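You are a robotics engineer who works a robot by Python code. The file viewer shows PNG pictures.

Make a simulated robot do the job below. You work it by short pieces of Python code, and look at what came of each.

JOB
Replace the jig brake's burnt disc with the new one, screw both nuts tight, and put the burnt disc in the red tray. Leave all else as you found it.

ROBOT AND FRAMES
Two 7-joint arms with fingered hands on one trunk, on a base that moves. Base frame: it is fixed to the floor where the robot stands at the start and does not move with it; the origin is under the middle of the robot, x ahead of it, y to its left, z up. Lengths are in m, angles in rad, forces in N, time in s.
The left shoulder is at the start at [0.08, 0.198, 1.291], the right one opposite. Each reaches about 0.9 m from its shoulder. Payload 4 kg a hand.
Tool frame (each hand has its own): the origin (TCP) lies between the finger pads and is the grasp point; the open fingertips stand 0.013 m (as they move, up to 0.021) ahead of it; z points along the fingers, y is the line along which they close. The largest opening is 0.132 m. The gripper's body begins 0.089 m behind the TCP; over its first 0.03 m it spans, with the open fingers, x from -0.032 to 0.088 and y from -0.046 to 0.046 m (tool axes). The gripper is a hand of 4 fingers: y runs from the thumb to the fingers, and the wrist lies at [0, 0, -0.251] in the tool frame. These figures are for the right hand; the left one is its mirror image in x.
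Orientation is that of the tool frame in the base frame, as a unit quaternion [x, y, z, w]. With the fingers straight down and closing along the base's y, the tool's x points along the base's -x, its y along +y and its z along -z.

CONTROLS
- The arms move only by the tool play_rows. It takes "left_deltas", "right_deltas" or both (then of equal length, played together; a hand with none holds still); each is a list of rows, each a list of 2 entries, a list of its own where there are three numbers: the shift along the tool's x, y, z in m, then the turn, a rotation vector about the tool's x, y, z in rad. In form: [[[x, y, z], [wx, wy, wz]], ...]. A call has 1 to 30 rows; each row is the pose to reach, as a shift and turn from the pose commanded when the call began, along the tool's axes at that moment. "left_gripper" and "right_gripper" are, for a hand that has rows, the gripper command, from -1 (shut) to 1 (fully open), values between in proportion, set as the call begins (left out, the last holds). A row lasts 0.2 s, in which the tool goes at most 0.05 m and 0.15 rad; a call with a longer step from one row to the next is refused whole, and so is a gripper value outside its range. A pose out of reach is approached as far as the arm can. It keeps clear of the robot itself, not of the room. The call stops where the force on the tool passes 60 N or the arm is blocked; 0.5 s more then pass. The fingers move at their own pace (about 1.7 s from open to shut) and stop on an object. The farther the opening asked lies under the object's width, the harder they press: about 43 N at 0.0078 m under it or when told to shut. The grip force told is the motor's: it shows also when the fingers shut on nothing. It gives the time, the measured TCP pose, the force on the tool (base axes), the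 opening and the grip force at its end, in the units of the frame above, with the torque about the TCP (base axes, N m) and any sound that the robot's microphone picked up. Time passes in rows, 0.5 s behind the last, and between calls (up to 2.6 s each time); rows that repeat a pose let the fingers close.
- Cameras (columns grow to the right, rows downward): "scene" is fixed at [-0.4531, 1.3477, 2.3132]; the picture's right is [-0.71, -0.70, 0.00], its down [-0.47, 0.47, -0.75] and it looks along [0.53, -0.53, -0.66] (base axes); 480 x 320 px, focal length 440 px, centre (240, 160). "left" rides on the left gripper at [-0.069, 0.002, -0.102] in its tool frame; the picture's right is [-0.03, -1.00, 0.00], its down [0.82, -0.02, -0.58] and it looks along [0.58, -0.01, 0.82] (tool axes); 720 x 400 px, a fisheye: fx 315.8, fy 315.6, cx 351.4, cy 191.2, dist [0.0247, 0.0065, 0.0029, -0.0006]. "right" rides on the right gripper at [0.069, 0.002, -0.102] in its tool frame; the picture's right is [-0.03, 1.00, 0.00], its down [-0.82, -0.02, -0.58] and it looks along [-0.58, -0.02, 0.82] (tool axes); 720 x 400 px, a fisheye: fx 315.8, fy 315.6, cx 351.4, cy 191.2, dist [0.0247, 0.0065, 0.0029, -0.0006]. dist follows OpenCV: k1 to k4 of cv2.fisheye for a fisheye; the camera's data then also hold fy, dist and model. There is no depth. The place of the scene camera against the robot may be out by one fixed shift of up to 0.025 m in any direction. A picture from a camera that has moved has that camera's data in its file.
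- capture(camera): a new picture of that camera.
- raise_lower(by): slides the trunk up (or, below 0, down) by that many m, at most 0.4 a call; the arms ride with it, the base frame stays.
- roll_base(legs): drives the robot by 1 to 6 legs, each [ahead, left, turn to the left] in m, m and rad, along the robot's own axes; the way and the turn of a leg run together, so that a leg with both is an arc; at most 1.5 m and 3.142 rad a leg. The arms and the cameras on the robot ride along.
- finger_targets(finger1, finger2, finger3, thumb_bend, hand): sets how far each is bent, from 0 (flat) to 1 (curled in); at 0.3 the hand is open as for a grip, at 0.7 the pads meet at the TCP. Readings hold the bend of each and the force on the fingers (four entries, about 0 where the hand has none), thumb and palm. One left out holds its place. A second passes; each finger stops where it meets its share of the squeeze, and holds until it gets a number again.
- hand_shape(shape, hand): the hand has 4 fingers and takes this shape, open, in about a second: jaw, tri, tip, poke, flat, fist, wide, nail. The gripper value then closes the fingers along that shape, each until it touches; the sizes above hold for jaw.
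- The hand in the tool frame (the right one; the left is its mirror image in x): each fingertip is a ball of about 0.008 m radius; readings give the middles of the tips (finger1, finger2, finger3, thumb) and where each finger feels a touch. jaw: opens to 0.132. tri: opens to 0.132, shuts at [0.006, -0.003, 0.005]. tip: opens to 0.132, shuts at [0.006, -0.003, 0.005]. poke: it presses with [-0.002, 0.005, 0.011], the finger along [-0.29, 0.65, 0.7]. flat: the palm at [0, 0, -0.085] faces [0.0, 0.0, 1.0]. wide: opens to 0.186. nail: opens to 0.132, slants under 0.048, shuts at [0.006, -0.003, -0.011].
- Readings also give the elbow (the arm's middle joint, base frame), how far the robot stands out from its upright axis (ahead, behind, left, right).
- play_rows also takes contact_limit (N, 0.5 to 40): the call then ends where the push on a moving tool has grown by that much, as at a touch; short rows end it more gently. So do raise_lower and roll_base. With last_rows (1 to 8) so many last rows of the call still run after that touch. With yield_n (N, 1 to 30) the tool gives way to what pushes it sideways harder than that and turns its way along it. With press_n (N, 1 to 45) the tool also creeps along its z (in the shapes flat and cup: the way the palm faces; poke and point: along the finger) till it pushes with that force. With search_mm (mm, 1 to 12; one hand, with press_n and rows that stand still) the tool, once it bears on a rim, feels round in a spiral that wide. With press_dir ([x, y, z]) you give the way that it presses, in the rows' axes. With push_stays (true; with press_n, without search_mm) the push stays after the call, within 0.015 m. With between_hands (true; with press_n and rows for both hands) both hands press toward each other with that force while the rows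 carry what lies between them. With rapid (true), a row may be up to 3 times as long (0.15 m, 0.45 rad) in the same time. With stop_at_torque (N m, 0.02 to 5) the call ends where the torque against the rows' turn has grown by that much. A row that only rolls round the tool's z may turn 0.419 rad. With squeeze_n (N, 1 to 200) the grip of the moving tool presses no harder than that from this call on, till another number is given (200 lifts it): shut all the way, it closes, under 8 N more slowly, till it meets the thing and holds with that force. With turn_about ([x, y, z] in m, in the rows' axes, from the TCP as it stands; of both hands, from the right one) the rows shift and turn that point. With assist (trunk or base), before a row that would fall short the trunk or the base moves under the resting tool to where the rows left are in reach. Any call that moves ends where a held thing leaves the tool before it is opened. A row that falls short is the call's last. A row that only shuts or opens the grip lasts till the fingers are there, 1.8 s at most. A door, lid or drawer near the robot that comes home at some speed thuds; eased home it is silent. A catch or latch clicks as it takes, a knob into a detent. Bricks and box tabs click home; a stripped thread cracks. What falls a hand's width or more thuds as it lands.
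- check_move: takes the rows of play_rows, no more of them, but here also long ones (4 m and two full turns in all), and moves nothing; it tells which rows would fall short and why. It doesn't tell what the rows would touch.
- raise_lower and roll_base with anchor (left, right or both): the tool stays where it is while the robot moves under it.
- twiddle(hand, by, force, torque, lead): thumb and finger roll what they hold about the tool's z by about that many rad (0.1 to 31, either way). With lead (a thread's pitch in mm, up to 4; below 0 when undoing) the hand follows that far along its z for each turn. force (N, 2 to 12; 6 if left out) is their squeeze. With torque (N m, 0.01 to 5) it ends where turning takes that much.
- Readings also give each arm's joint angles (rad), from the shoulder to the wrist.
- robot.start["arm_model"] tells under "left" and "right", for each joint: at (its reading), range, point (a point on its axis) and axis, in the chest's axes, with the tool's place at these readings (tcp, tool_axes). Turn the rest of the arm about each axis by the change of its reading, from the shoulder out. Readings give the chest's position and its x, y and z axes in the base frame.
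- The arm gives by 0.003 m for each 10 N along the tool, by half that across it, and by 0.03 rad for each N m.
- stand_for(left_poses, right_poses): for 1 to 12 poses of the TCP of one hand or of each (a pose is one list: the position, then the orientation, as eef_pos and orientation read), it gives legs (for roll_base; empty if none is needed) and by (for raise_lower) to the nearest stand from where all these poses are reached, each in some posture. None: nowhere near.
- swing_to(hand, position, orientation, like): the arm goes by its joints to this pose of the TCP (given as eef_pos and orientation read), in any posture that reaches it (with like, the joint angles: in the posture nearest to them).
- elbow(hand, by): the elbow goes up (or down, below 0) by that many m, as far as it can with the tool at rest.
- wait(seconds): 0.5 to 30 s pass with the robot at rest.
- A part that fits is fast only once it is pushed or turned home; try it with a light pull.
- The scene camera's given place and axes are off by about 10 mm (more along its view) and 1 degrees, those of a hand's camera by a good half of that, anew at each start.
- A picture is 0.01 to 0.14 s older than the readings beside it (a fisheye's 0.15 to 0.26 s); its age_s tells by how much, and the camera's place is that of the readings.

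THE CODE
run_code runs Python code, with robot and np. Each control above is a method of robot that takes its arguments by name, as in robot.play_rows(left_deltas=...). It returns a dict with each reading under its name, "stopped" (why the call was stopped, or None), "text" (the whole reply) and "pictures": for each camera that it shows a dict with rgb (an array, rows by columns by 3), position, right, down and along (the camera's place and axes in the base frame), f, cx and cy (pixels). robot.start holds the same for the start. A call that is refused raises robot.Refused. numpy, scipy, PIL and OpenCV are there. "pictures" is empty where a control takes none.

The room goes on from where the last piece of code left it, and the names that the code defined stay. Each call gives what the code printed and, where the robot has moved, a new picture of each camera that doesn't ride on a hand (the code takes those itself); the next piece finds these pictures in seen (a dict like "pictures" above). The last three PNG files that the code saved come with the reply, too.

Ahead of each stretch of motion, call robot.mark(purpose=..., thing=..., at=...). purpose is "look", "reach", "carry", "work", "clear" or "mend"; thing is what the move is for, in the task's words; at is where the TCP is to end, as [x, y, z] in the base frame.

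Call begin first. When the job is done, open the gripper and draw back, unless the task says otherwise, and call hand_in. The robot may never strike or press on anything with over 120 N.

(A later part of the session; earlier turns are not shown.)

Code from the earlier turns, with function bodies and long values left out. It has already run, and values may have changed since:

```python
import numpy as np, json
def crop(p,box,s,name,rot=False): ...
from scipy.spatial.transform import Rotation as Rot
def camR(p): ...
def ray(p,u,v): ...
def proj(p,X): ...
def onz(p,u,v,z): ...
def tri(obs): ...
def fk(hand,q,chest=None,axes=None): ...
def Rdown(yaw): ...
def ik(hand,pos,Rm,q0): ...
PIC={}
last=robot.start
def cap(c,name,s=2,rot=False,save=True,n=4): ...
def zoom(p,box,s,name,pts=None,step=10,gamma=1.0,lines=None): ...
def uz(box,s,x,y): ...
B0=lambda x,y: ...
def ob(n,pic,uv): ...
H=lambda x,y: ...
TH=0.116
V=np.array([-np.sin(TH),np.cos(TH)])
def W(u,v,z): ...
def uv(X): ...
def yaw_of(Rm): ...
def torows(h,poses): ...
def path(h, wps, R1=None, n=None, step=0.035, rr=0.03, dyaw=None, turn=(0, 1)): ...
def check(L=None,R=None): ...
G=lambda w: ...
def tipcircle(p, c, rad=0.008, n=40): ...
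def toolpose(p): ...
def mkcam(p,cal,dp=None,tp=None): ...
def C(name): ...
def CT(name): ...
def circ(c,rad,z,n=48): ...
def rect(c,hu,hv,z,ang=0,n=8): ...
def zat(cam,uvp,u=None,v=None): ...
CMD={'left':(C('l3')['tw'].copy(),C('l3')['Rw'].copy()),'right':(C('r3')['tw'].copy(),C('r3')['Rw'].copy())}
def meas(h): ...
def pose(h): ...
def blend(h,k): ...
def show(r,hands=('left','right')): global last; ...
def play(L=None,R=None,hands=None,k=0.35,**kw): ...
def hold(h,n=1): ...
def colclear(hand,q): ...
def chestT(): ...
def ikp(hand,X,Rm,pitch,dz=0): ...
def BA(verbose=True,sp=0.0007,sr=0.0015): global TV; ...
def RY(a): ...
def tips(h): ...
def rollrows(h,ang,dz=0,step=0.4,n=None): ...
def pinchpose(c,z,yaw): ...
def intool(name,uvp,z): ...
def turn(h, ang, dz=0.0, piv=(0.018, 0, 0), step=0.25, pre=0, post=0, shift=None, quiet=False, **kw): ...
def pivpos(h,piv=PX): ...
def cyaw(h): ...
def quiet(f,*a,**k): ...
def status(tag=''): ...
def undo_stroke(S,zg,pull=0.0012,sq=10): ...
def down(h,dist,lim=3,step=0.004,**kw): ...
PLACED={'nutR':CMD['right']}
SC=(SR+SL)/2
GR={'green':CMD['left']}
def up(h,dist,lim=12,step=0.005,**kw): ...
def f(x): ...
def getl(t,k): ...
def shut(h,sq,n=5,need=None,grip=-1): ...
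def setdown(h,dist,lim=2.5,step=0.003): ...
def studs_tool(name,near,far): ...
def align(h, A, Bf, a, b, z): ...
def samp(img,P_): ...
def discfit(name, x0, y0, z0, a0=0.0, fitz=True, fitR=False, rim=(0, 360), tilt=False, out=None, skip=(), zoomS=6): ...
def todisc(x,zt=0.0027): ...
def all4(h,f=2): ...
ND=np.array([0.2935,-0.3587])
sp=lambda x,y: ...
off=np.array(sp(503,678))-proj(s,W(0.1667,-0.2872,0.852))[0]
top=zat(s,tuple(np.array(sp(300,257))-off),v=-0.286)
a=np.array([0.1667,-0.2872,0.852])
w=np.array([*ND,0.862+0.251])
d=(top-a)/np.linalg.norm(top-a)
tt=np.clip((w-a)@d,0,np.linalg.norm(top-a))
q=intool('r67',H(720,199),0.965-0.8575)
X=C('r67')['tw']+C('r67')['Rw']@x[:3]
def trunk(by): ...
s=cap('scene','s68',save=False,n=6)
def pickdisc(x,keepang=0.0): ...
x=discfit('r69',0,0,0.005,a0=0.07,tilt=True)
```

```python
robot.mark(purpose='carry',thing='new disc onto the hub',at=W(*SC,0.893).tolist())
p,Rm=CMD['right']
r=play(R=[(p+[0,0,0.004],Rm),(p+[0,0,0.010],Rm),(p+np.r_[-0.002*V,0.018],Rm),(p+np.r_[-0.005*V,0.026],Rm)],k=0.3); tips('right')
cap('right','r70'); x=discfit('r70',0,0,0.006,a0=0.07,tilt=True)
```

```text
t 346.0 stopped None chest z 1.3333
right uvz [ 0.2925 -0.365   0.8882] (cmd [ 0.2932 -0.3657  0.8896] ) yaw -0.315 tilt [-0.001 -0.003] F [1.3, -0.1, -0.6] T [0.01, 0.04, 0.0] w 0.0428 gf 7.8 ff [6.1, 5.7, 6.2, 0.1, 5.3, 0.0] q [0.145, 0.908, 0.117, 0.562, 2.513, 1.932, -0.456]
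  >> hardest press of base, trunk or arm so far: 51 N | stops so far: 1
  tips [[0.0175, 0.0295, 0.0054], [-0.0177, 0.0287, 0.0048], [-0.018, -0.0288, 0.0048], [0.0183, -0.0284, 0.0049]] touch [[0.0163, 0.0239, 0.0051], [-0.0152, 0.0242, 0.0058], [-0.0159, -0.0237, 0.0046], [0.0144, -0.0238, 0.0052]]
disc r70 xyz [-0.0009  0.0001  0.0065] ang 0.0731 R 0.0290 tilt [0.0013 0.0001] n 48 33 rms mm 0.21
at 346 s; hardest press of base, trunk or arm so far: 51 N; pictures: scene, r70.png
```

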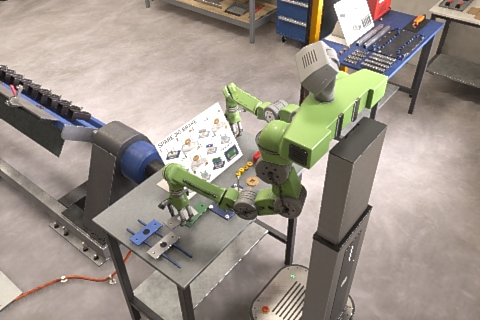

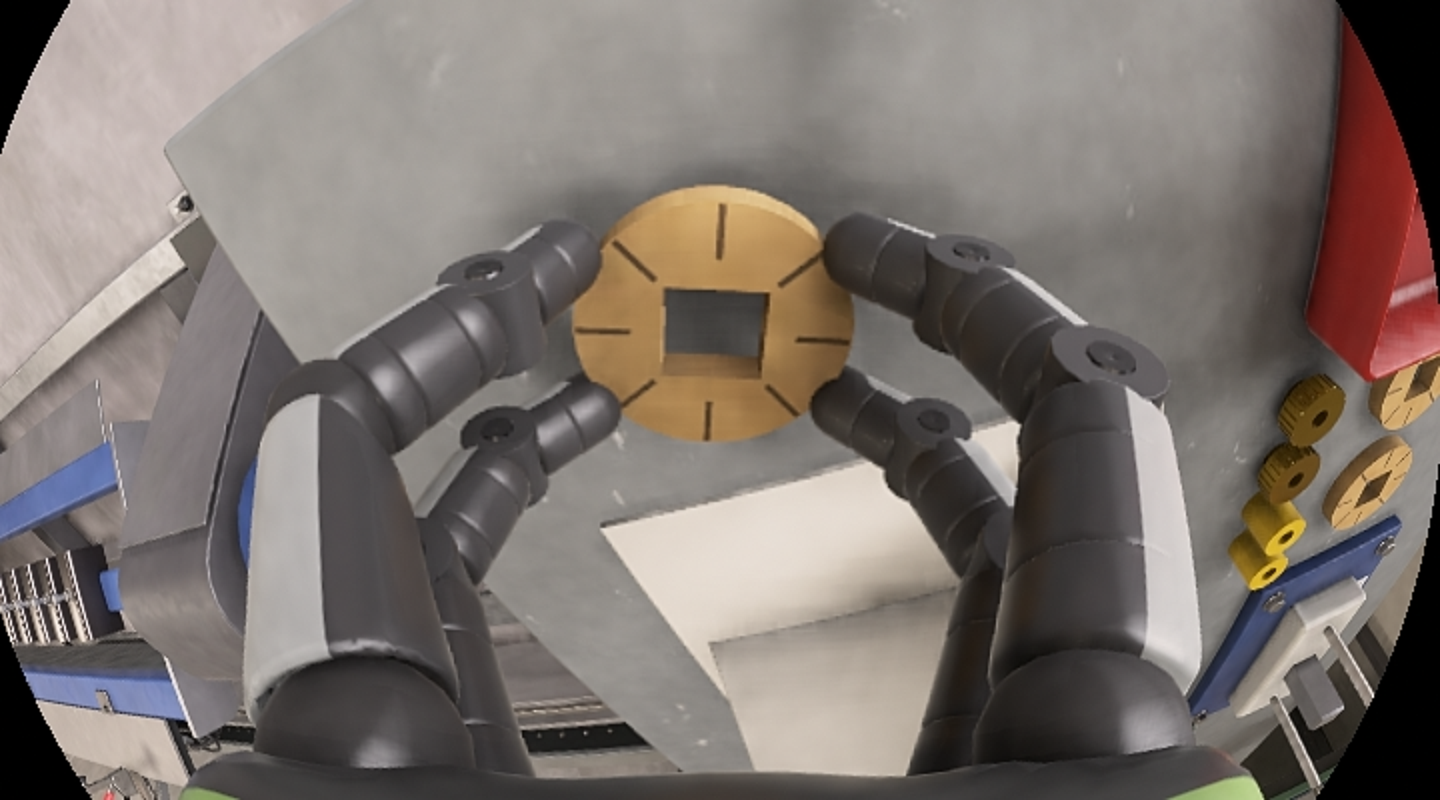

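```python
r=trunk(0.07)
cap('right','r71',save=False); x=discfit('r71',0,0,0.006,a0=0.07,tilt=True)
if all4('right') and x[2]<0.0075:
    r=play(R=path('right',[W(0.12,-0.37,0.96),W(0.03,-0.17,1.0),W(*SC,1.001),W(*SC,0.962)],RY(x[3]),rr=[0.07,0.06,0.018],step=0.028,turn=(0.35,0.8)))
    cap('right','r72'); x=discfit('r72',0,0,0.006,a0=0.07,tilt=True); cap('left','l72',save=False); zoom('l72',(290,285,400,385),9,'a',gamma=0.7)
```

```text
t 347.4 stopped None chest z 1.4011
left uvz [0.0697 0.2484 0.9905] (cmd [0.0695 0.249  0.991 ] ) yaw -0.200 tilt [ 0.004 -0.003] F [0.6, 0.3, -2.1] T [0.01, -0.06, 0.01] w 0.0494 gf 14.1 ff [12.2, 11.9, 11.6, 0.0, 12.6, 0.1] q [0.342, -0.38, 1.306, 0.993, 2.19, 2.464, -1.496]
right uvz [ 0.2916 -0.3652  0.9574] (cmd [ 0.293  -0.3655  0.9592] ) yaw -0.315 tilt [-0.002 -0.004] F [0.5, -0.3, 0.3] T [-0.03, 0.0, 0.05] w 0.0428 gf 8.4 ff [6.1, 5.8, 6.3, 0.0, 5.4, 0.0] q [0.145, 0.901, 0.122, 0.569, 2.51, 1.939, -0.461]
  >> hardest press of base, trunk or arm so far: 51 N | stops so far: 1
disc r71 xyz [-0.001   0.0001  0.0068] ang 0.0735 R 0.0290 tilt [0.0023 0.0016] n 48 33 rms mm 0.21
t 353.6 stopped stopped in row 27 (right hand): the held thing left the tool; the commanded pose is now the measured one chest z 1.4054
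right uvz [0.0029 0.     0.9622] (cmd [ 0.0027 -0.0017  0.962 ] ) yaw 0.068 tilt [0.005 0.004] F [0.6, -0.6, 0.5] T [0.01, 0.0, 0.0] w 0.0352 gf 0.1 ff [0.0, 0.1, 0.0, 0.1, 0.0, 0.1] q [-0.738, -0.066, 0.702, 1.353, 2.068, 2.611, -0.403]
  >> hardest press of base, trunk or arm so far: 51 N | stops so far: 1 | stopped in row 27 (right hand): the held thing left the tool; the commanded pose is now the measured one
Traceback (most recent call last):
  File "code84", line 6, in <module>
    cap('right','r72'); x=discfit('r72',0,0,0.006,a0=0.07,tilt=True); cap('left','l72',save=False); zoom('l72',(290,285,400,385),9,'a',gamma=0.7)
                          ~~~~~~~^^^^^^^^^^^^^^^^^^^^^^^^^^^^^^^^^^^
  File "code60", line 40, in discfit
    s=least_squares(f,x[free],loss='soft_l1',f_scale=0.2,x_scale=0.001); x[free]=s.x
  File "code60", line 37, in f
    g=loc(gr); a=gk*np.pi/4+y[3]; res=list(-g[:,0]*np.sin(a)+g[:,1]*np.cos(a))
  File "code60", line 36, in loc
    o_=(o-y[:3])@Rm; D_=D@Rm; return (o_+D_*(-o_[2]/D_[:,2:3]))[:,:2]
                        ~^~~
ValueError: matmul: Input operand 1 has a mismatch in its core dimension 0, with gufunc signature (n?,k),(k,m?)->(n?,m?) (size 3 is different from 0)
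at 354 s; hardest press of base, trunk or arm so far: 51 N; pictures: scene, r72.png
```

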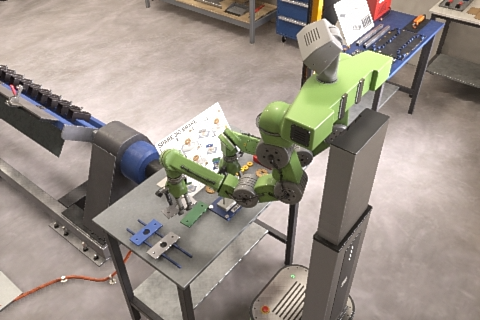

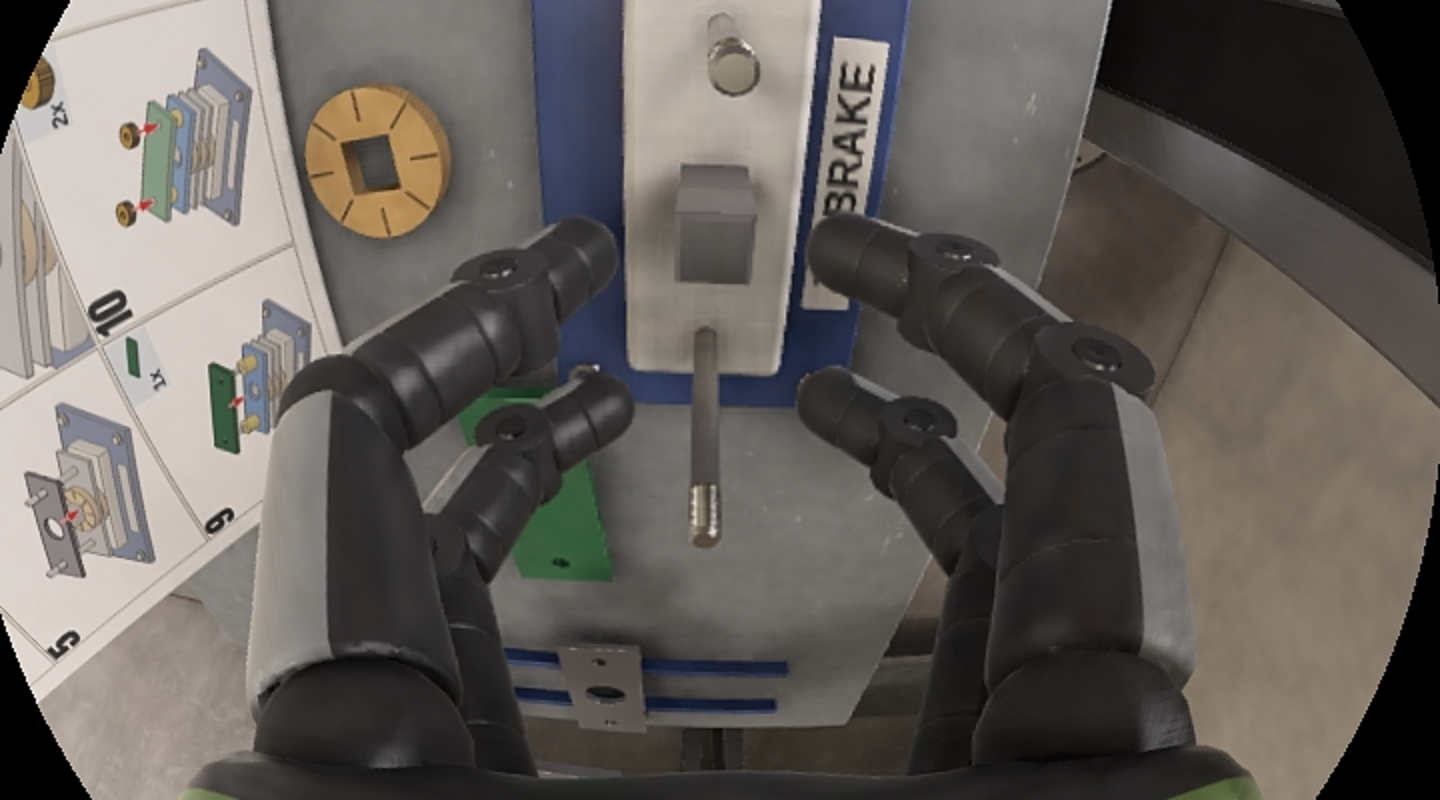

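```python
q=intool('r72',H(373,163),0.962-0.8575); print(q)
c=C('r72'); cs=np.array([uv(onz(c,*H(x_,y_),0.8575))[:2] for x_,y_ in [(342,143),(388,135),(402,187),(356,194)]]); print(cs.mean(0),[np.arctan2(*(cs[(i+1)%4]-cs[i])[[1,0]]) for i in range(4)])
print('placard foot',[uv(onz(c,*H(x_,y_),0.85)) for x_,y_ in [(273,30),(296,170),(330,320)]])
a0=-(np.arctan2(*(cs[2]-cs[1])[[1,0]])-np.pi/2-0.068)
x=discfit('r72',q[0],q[1],q[2],a0=a0,out='a',tilt=True); XN=c['tw']+c['Rw']@x[:3]; print(uv(XN),'square yaw',0.068-x[3])
cap('left','l72'); s=cap('scene','s72',save=False,n=6); crop(s,(150,100,310,260),7,'b.png')
```

```text
[ 0.0165 -0.1207  0.1045]
[ 0.1262 -0.0069] [np.float64(-3.063112260323412), np.float64(1.6930740857033304), np.float64(0.08924906035822665), np.float64(-1.4713806581607494)]
placard foot [array([ 0.1649, -0.061 ,  0.85  ]), array([ 0.1658, -0.0052,  0.85  ]), array([0.168 , 0.0643, 0.85  ])]
disc r72 xyz [ 0.0156 -0.1222  0.1048] ang -0.0326 R 0.0290 tilt [-0.0334  0.0024] n 48 27 rms mm 0.08
[ 0.1264 -0.0069  0.858 ] square yaw 0.10055188185118724
at 354 s; hardest press of base, trunk or arm so far: 51 N; pictures: a.png, l72.png, b.png
```

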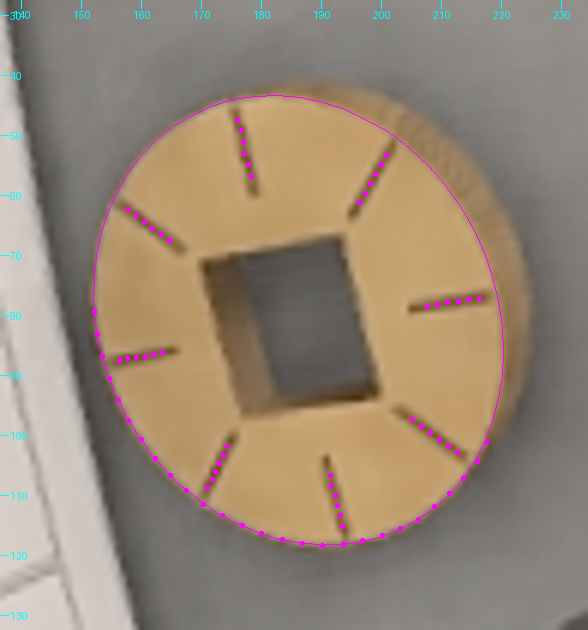

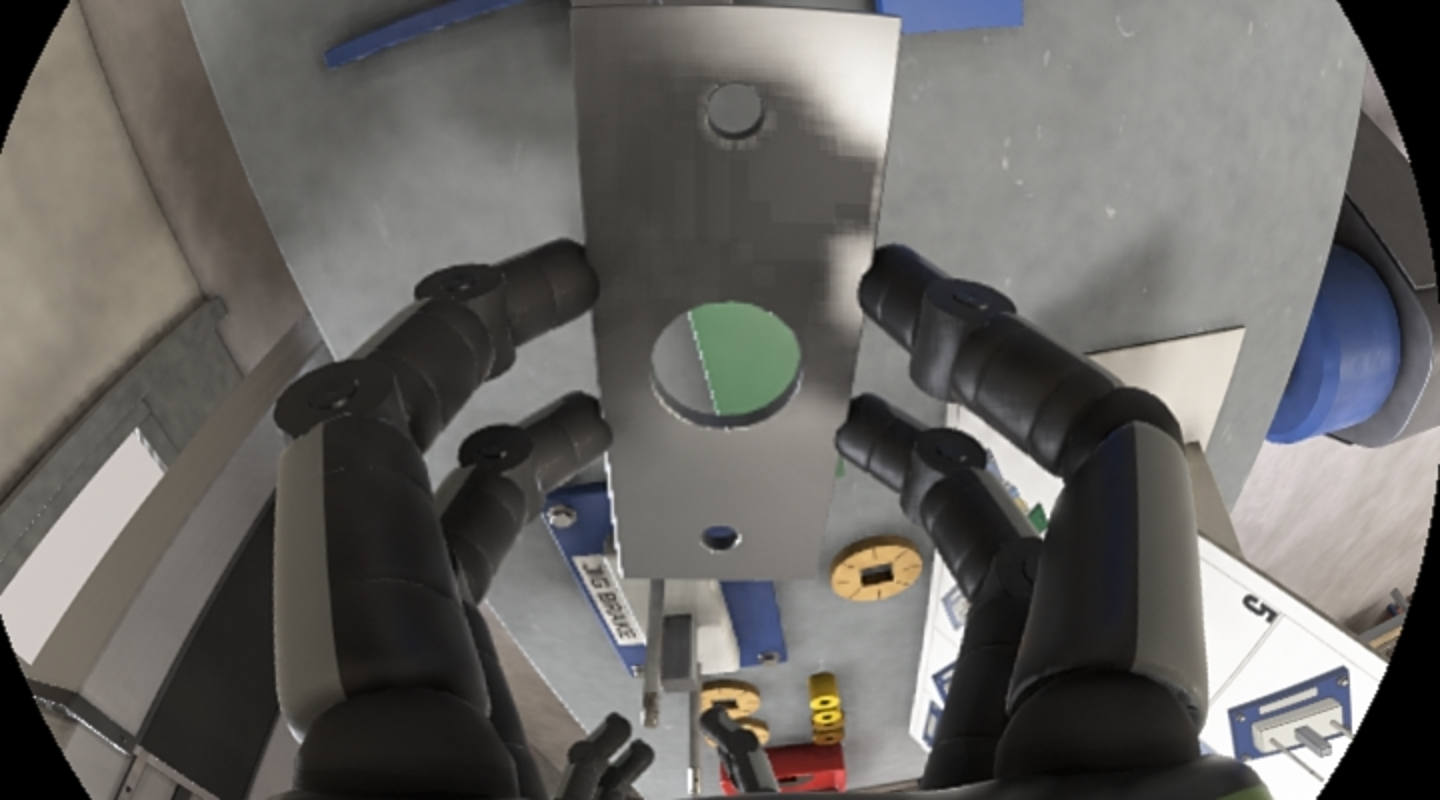

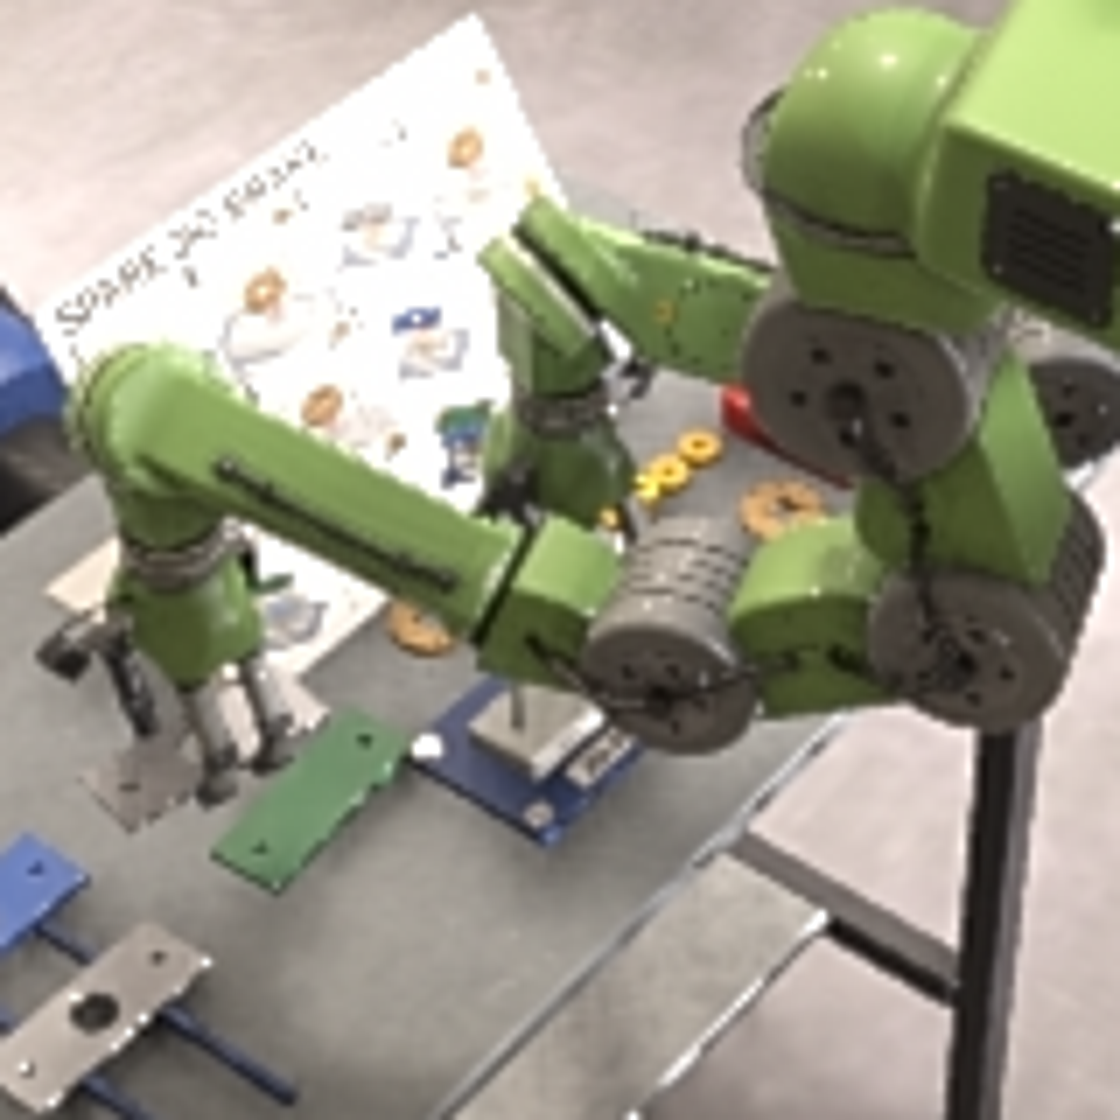

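```python
print(GR); print({k:(uv(v[0]) if isinstance(v,tuple) else v) for k,v in PLACED.items()}); print(XN, uv(XN[:3]))
cap('right','r0'); cap('left','l0'); cap('scene','s0',s=3)
for h in ('left','right'): print(h,uv(CMD[h][0]),cyaw(h), last[h+'_finger forces'], last[h+'_grip_width'])
```

```text
{'green': (array([0.579 , 0.3987, 0.9564]), array([[ 0.1154, -0.9933,  0.0001],
       [-0.9933, -0.1154,  0.0003],
       [-0.0003, -0.0002, -1.    ]])), 'sp1': (array([0.5836, 0.3666, 0.9415]), array([[ 0.1156, -0.9933,  0.0013],
       [-0.9933, -0.1156,  0.001 ],
       [-0.0009, -0.0014, -1.    ]])), 'sp2': (array([0.5718, 0.4691, 0.9416]), array([[ 0.1156, -0.9933, -0.0002],
       [-0.9933, -0.1156, -0.0019],
       [ 0.0018,  0.0005, -1.    ]])), 'blue': (array([0.579 , 0.4003, 0.9229]), array([[ 0.1205, -0.9927, -0.0006],
       [-0.9927, -0.1205,  0.0009],
       [-0.001 ,  0.0005, -1.    ]])), 'd1': (array([0.5801, 0.4   , 0.918 ]), array([[ 0.1198, -0.9928,  0.0003],
       [-0.9928, -0.1198, -0.0018],
       [ 0.0018, -0.0001, -1.    ]])), 'g1': (array([0.5789, 0.3989, 0.91  ]), array([[ 0.1192, -0.9929,  0.0009],
       [-0.9929, -0.1192,  0.0013],
       [-0.0012, -0.001 , -1.    ]])), 'd2': (array([0.5792, 0.3989, 0.9038]), array([[ 0.122 , -0.9925, -0.0017],
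       [-0.9925, -0.122 ,  0.001 ],
       [-0.0012,  0.0015, -1.    ]])), 'g2': (array([0.5794, 0.4007, 0.8954]), array([[ 0.1209, -0.9927, -0.0022],
       [-0.9927, -0.1209, -0.0004],
       [ 0.0001,  0.0023, -1.    ]])), 'd3': (array([0.5802, 0.3989, 0.8908]), array([[ 0.1157, -0.9933, -0.0004],
       [-0.9933, -0.1157,  0.0002],
       [-0.0003,  0.0004, -1.    ]]))}
{'nutR': array([ 0.0892, -0.2301,  0.8654]), 'nutL': array([ 0.0889, -0.1961,  0.8661]), 'sp1': array([ 0.0895, -0.1626,  0.8662]), 'sp2': array([ 0.0885, -0.1324,  0.8646]), 'blue': array([0.165 , 0.3678, 0.8665]), 'd1': array([ 0.0058, -0.2354,  0.8639]), 'g1': array([0.0613, 0.3675, 0.8659]), 'd2': array([ 0.0061, -0.1626,  0.8648])}
[0.7028 0.4083 0.858 ] [ 0.1264 -0.0069  0.858 ]
left [0.0696 0.2487 0.9908] -0.1997632281378685 [12.3, 12.2, 12.2, 0.1, 12.4, 0.0] 0.0494
right [ 0.0028 -0.0001  0.9622] 0.06831409748743766 [0.0, 0.1, 0.0, 0.1, 0.0, 0.1] 0.0352
at 354 s; hardest press of base, trunk or arm so far: 51 N; pictures: r0.png, l0.png, s0.png
```

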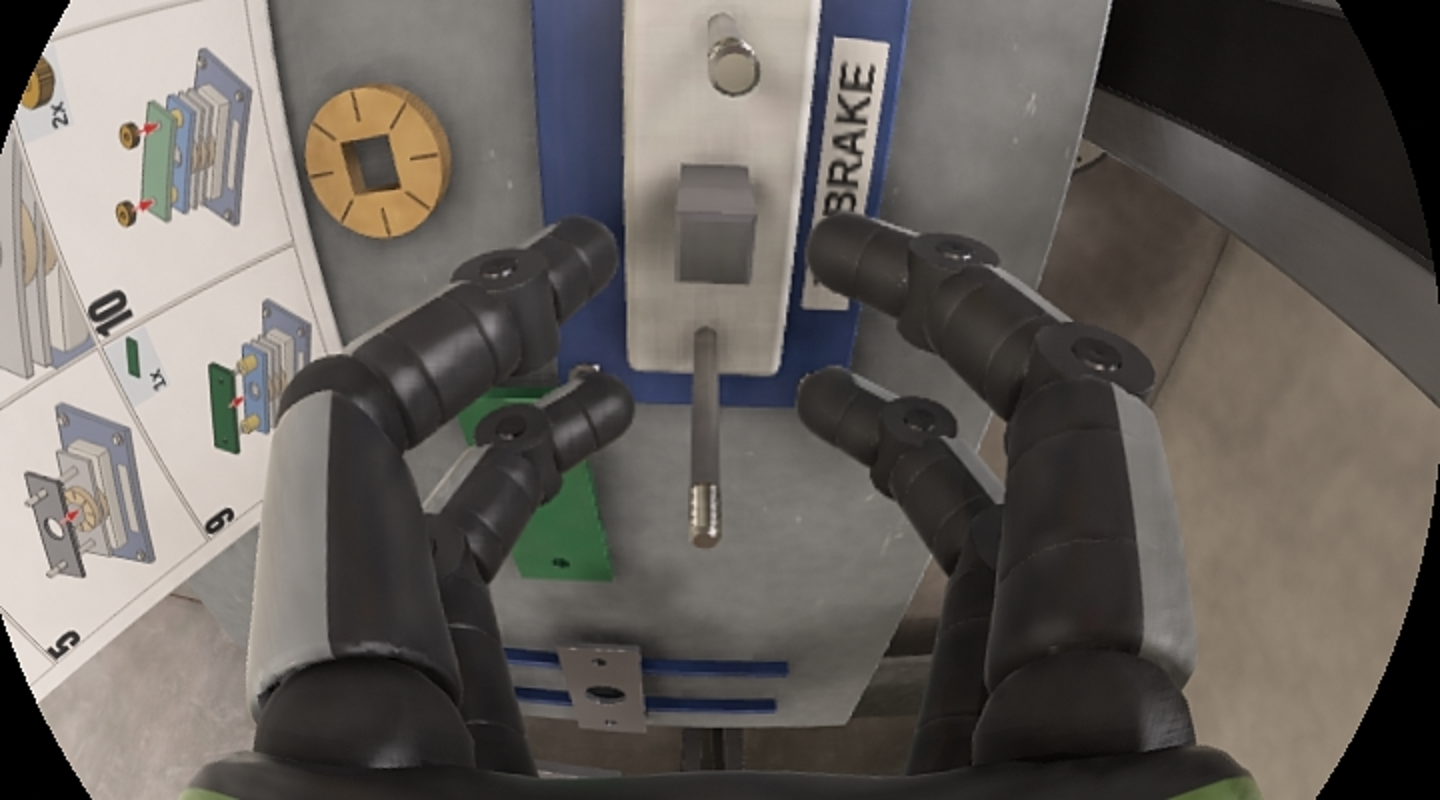

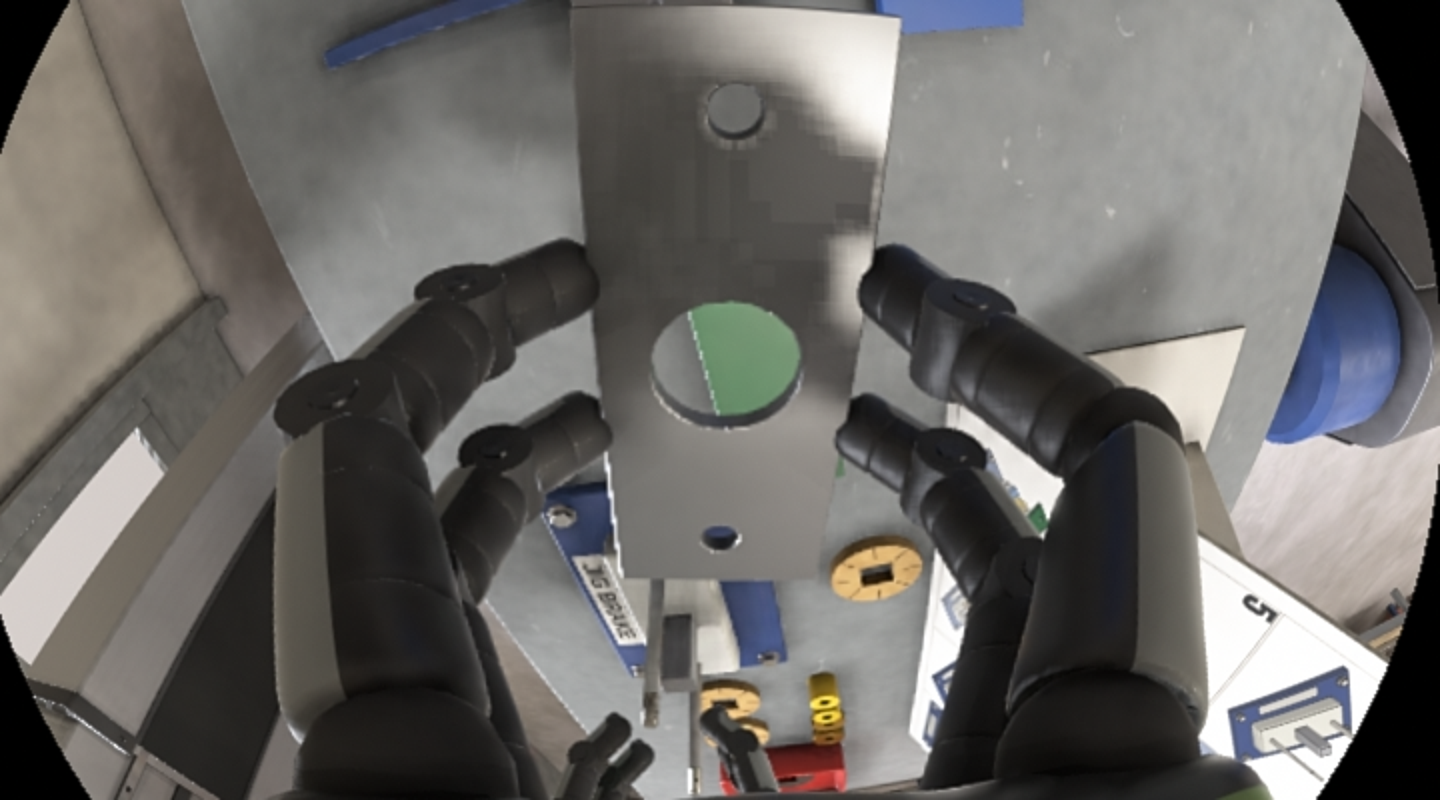

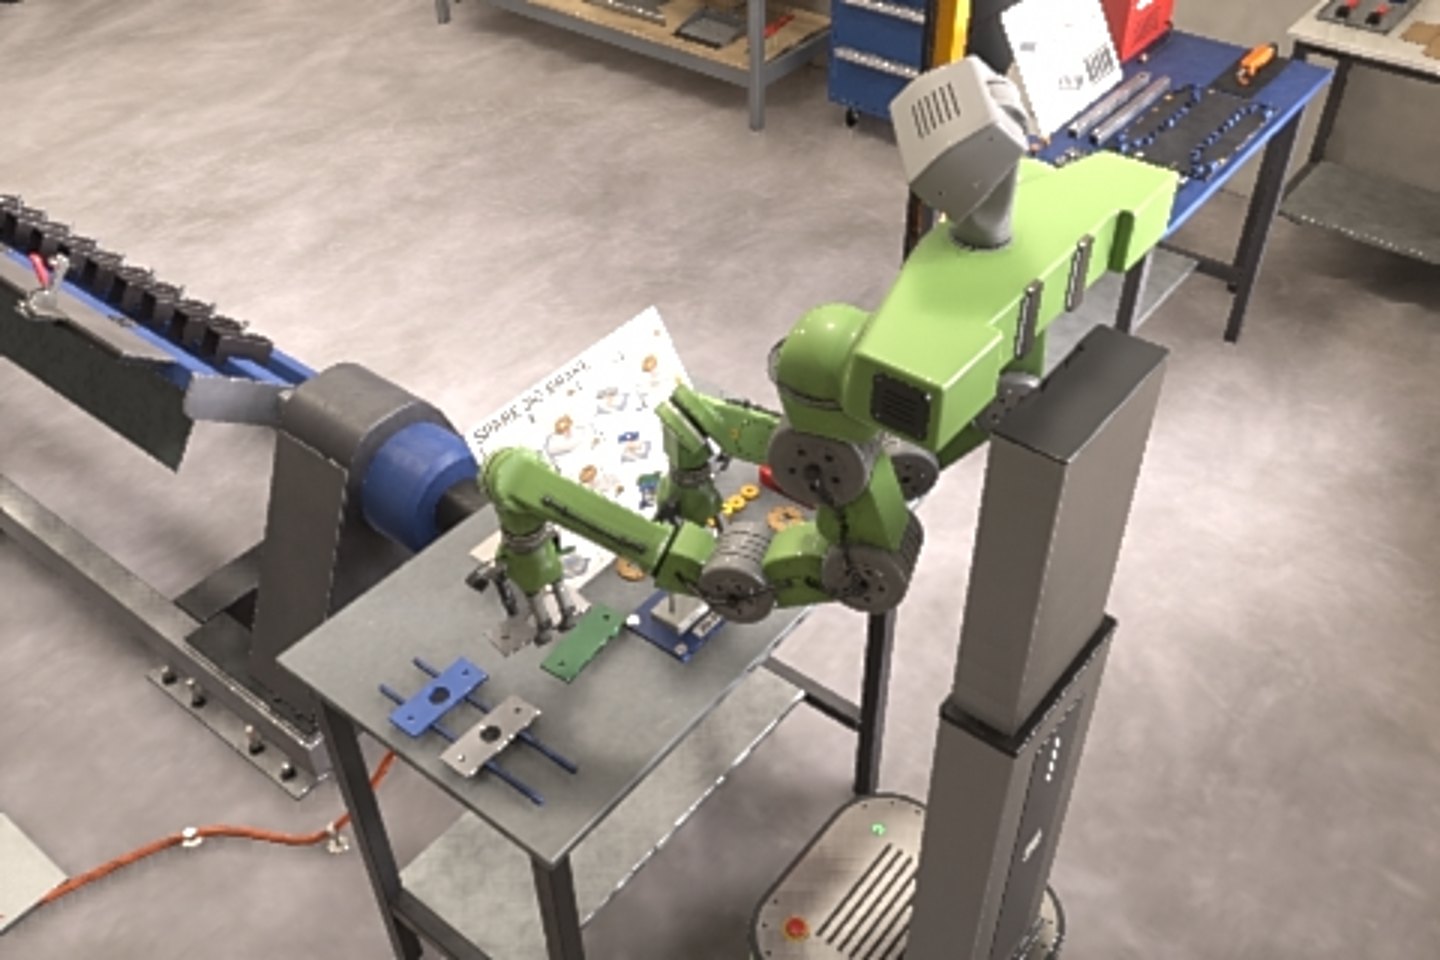

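```python
print(np.array(last['left_fingertips']), np.array(last['right_fingertips']))
tgt=W(0.1255,-0.0069,0.895); YP=-np.pi/2+0.10
P=path('right',[W(0.075,-0.002,0.966),W(0.118,-0.006,0.935),tgt],RY(YP),turn=(0.28,0.92),n=20,rr=0.03)
for p,Rm in P: print(uv(p),round((yaw_of(Rm)-TH-np.pi/2+np.pi)%(2*np.pi)-np.pi,2))
check(R=P)
```

```text
[[-0.0174  0.0321  0.0048]
 [ 0.0186  0.0324  0.0049]
 [ 0.0183 -0.0319  0.005 ]
 [-0.0178 -0.032   0.0056]] [[ 0.0183  0.0261  0.0047]
 [-0.0182  0.0254  0.0054]
 [-0.0175 -0.0251  0.0044]
 [ 0.0195 -0.0261  0.0055]]
[ 0.004  -0.0001  0.9622] 0.07
[ 0.0076 -0.0002  0.9624] 0.07
[ 0.0136 -0.0004  0.9627] 0.07
[ 0.0218 -0.0006  0.9632] 0.07
[ 0.032  -0.0009  0.9637] 0.07
[ 0.0423 -0.0011  0.9643] 0.07
[ 0.0526 -0.0014  0.9645] -0.0
[ 0.0629 -0.0018  0.9637] -0.16
[ 0.0731 -0.0023  0.9616] -0.31
[ 0.0828 -0.0029  0.9582] -0.46
[ 0.0919 -0.0036  0.9535] -0.62
[ 0.1003 -0.0044  0.9475] -0.77
[ 0.1077 -0.0051  0.9403] -0.93
[ 0.1137 -0.0056  0.9319] -1.08
[ 0.1184 -0.0061  0.9227] -1.24
[ 0.1217 -0.0065  0.9132] -1.39
[ 0.1236 -0.0067  0.9052] -1.47
[ 0.1247 -0.0068  0.8995] -1.47
[ 0.1253 -0.0069  0.8961] -1.47
[ 0.1255 -0.0069  0.895 ] -1.47
every row is in reach
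right fingertips at the last pose, as now bent (base frame): [[0.68, 0.43, 0.891], [0.715, 0.437, 0.891], [0.726, 0.387, 0.891], [0.69, 0.379, 0.89]]
at 354 s; hardest press of base, trunk or arm so far: 51 N; pictures: scene
```

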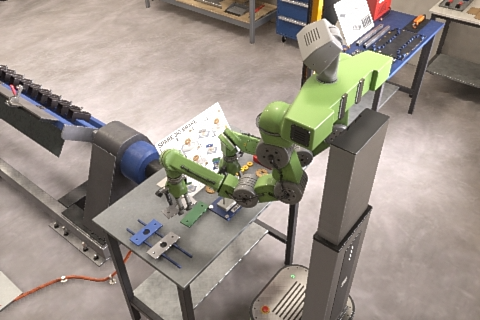

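```python
robot.mark(purpose='mend',thing='new disc',at=W(0.1264,-0.0069,0.864).tolist())
P=path('right',[W(0.075,-0.002,0.966),W(0.118,-0.006,0.935),tgt],RY(YP),turn=(0.26,0.95),n=21,rr=0.03)
print(max(np.linalg.norm(Rot.from_matrix(a[1].T@b[1]).as_rotvec()) for a,b in zip(P[:-1],P[1:])))
r=play(R=P,right_gripper=G(0.064))
cap('right','n1')
x=discfit('n1',0.0,0.0,0.895-0.858,0.0,out='n1z')
print(np.array(last['right_fingertips']))
```

```text
0.1361780364299506
t 359.5 stopped None chest z 1.4056
right uvz [ 0.1261 -0.0065  0.896 ] (cmd [ 0.1255 -0.0069  0.895 ] ) yaw -1.468 tilt [0.    0.004] F [0.5, 0.4, -0.2] T [-0.02, 0.01, 0.0] w 0.0636 gf 0.1 ff [0.0, 0.1, 0.0, 0.0, 0.1, 0.1] q [-0.56, 0.463, 0.127, 1.136, 2.407, 2.136, 1.29]
  >> hardest press of base, trunk or arm so far: 51 N | stops so far: 1
disc n1 xyz [-0.002   0.0003  0.0378] ang -0.0263 R 0.0290 tilt [0. 0.] n 48 35 rms mm 0.06
[[ 0.0184  0.04    0.0047]
 [-0.0182  0.0395  0.0052]
 [-0.0181 -0.0395  0.0044]
 [ 0.0198 -0.0402  0.0045]]
at 359 s; hardest press of base, trunk or arm so far: 51 N; pictures: scene, n1.png, n1z.png
```

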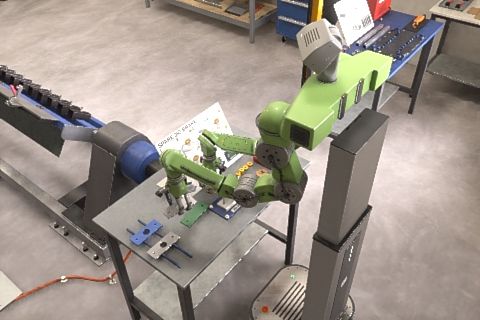

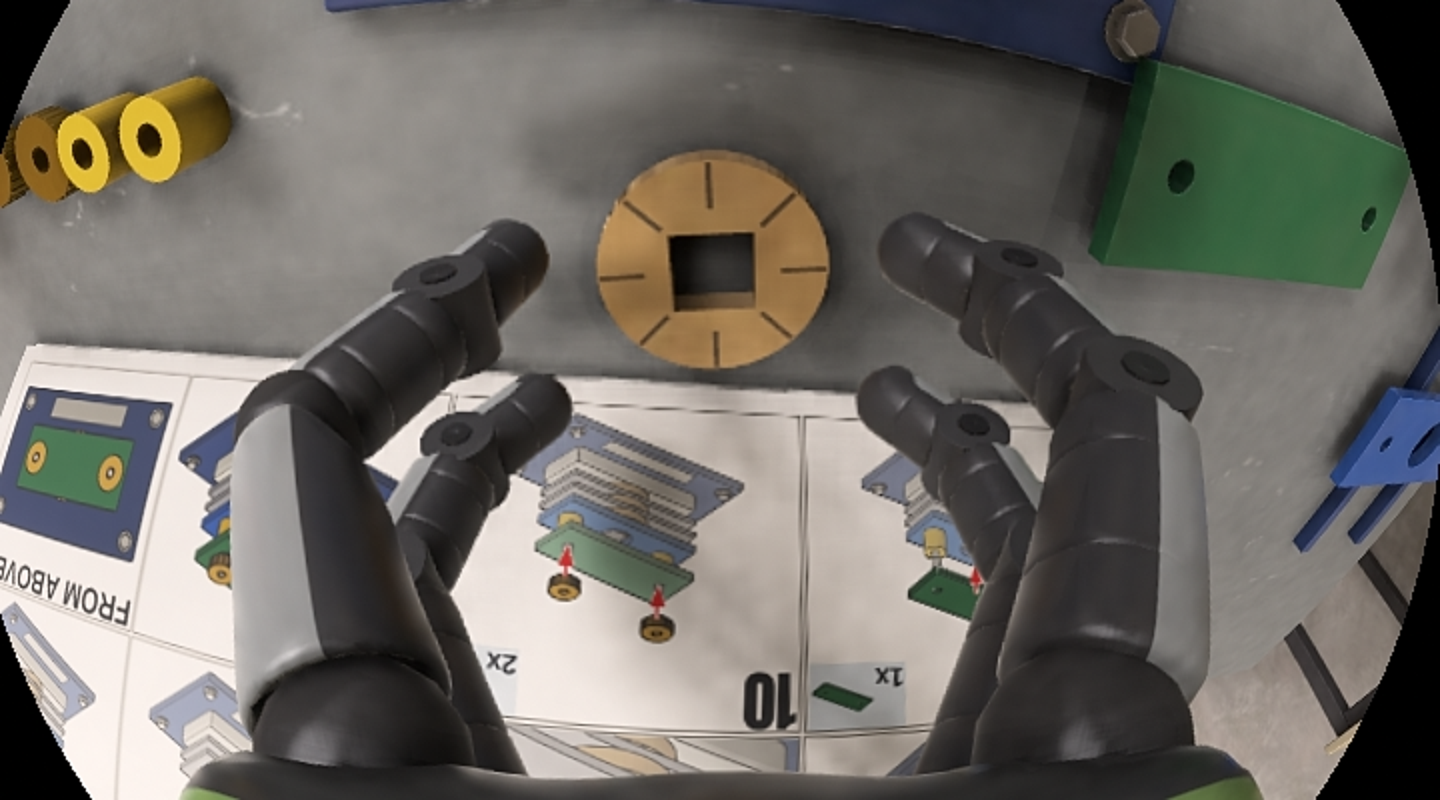

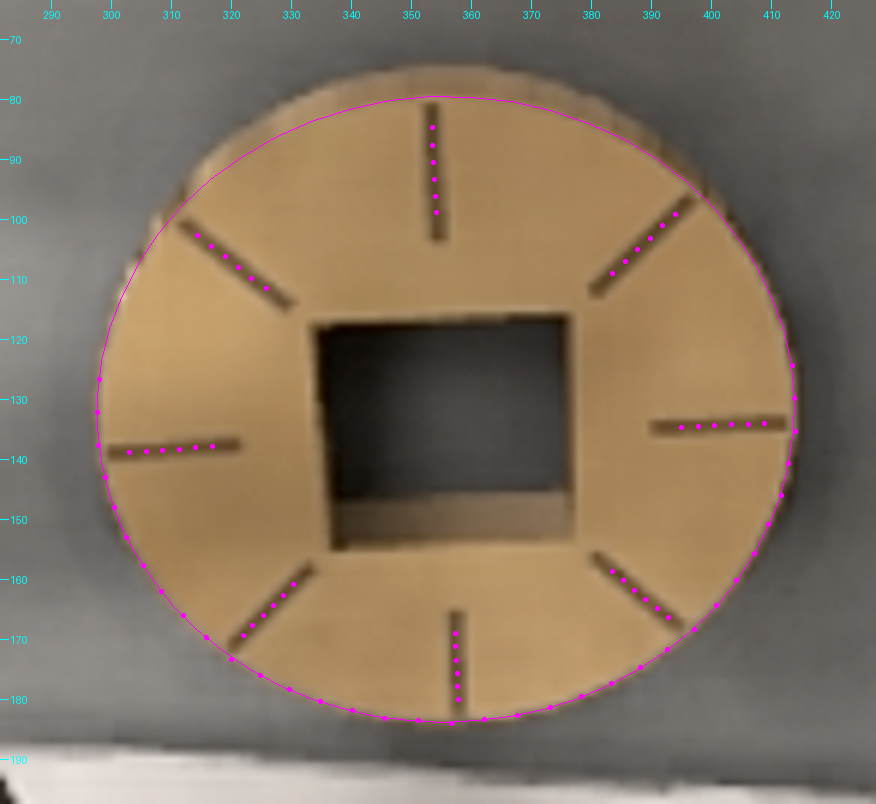

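```python
def pickdisc(x,keepang=0.0,sq=4,pr=4):
    p,Rm=CMD['right']; t=p+Rm@(x[:3]-[-0.0004,0,0.0062]); R1=Rm@Rot.from_rotvec([0,0,x[3]-keepang]).as_matrix()
    r=quiet(play,R=path('right',[t+[0,0,0.006]],R1,n=5),k=0.2)
    if r['stopped']: return False
    r=setdown('right',0.012,lim=3,step=0.003)
    r=quiet(play,R=hold('right',7),right_gripper=G(0.036),squeeze_n=sq,press_n=pr)
    print('shut',uv(CMD['right'][0]),'w',r['right_grip_width'],'ff',r['right_finger forces'],'F',r.get('right_mean force')); tips('right')
    return all4('right',1.5)
ok=pickdisc(x); print(ok)
cap('right','n2')
x2=discfit('n2',0.0,0.0,0.0062,0.0,out='n2z',tilt=True)
print(np.array(last['right_fingertips'])); print(last['text'])
```

```text
setdown right touch [ 0.1286 -0.006   0.8645] F [-0.1, 0.0, 0.9] ff [0.1, 0.5, 0.0, 0.1, 0.0, 0.0] 
shut [ 0.1284 -0.0059  0.8641] w 0.043 ff [4.0, 2.9, 4.2, 0.0, 2.9, 0.0] F [-0.01, -0.46, 4.36]
  tips [[0.0183, 0.03, 0.0048], [-0.0183, 0.0304, 0.0051], [-0.0176, -0.0292, 0.0045], [0.0189, -0.0294, 0.0047]] touch [[0.0163, 0.0254, 0.0084], [-0.0155, 0.0246, 0.0065], [-0.017, -0.0259, 0.0087], [0.0142, -0.0232, 0.0052]]
True
disc n2 xyz [-0.0008  0.0002  0.0065] ang 0.0057 R 0.0290 tilt [ 0.0002 -0.0035] n 48 35 rms mm 0.24
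[[ 0.0183  0.03    0.0048]
 [-0.0183  0.0304  0.0051]
 [-0.0176 -0.0292  0.0045]
 [ 0.0189 -0.0294  0.0047]]
time: 364.4
left_eef_pos: [0.6173, 0.657, 0.9903]
left_orientation: [-0.677, 0.736, -0.003, 0.001]
left_force: [0.3, -0.4, -2.6]
left_mean force: [0.22, -0.2, -2.67]
left_ft_torque: [-0.01, 0.0, 0.02]
left_grip_width: 0.0494
left_grasp_force: 14.2
left_shape: jaw
left_bend: [0.56, 0.56, 0.56, 0.55]
left_finger forces: [12.4, 12.2, 12.1, 0.1, 12.4, 0.0]
left_fingertips: [[-0.0174, 0.0321, 0.0048], [0.0186, 0.0324, 0.0049], [0.0183, -0.0319, 0.005], [-0.0178, -0.032, 0.0056]]
left_touch: [[-0.0184, 0.0272, 0.0057], [0.0182, 0.0258, 0.0055], [0.0181, -0.0269, 0.0054], [-0.0183, -0.0268, 0.0046]]
left_joint angles: [0.342, -0.361, 1.26, 1.023, 2.183, 2.473, -1.503]
left_elbow: [0.3447, 0.523, 1.1741]
right_eef_pos: [0.7039, 0.4102, 0.864]
right_orientation: [-0.118, 0.993, 0.001, -0.001]
right_force: [-0.1, -0.2, 3.8]
right_mean force: [-0.01, -0.46, 4.36]
right_ft_torque: [0.04, 0.01, -0.01]
right_grip_width: 0.043
right_grasp_force: 4.2
right_shape: tip
right_bend: [0.57, 0.57, 0.57, 0.57]
right_finger forces: [4.0, 2.9, 4.2, 0.0, 2.9, 0.0]
right_fingertips: [[0.0183, 0.03, 0.0048], [-0.0183, 0.0304, 0.0051], [-0.0176, -0.0292, 0.0045], [0.0189, -0.0294, 0.0047]]
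right_touch: [[0.0163, 0.0254, 0.0084], [-0.0155, 0.0246, 0.0065], [-0.017, -0.0259, 0.0087], [0.0142, -0.0232, 0.0052]]
right_joint angles: [-0.56, 0.508, 0.061, 1.054, 2.491, 1.984, 1.358]
right_elbow: [0.4627, 0.2162, 1.1364]
right joints allow a turn about the tool's z of: [1.571, -4.363]
trunk travel left (down, up): [-0.816, 0.024]
robot x, y, heading: [0.2065, 0.2776, 0.116]
stands out: [0.562, 0.275, 0.425, 0.29]
chest position: [0.2072, 0.2783, 1.4056]
chest axes: [[0.9932, 0.1162, -0.002], [-0.1162, 0.9932, -0.0012], [0.0018, 0.0014, 1.0]]
hardest press of base, trunk or arm so far: 51 N
stops so far: 1
at 364 s; hardest press of base, trunk or arm so far: 51 N; pictures: scene, n2.png, n2z.png
```

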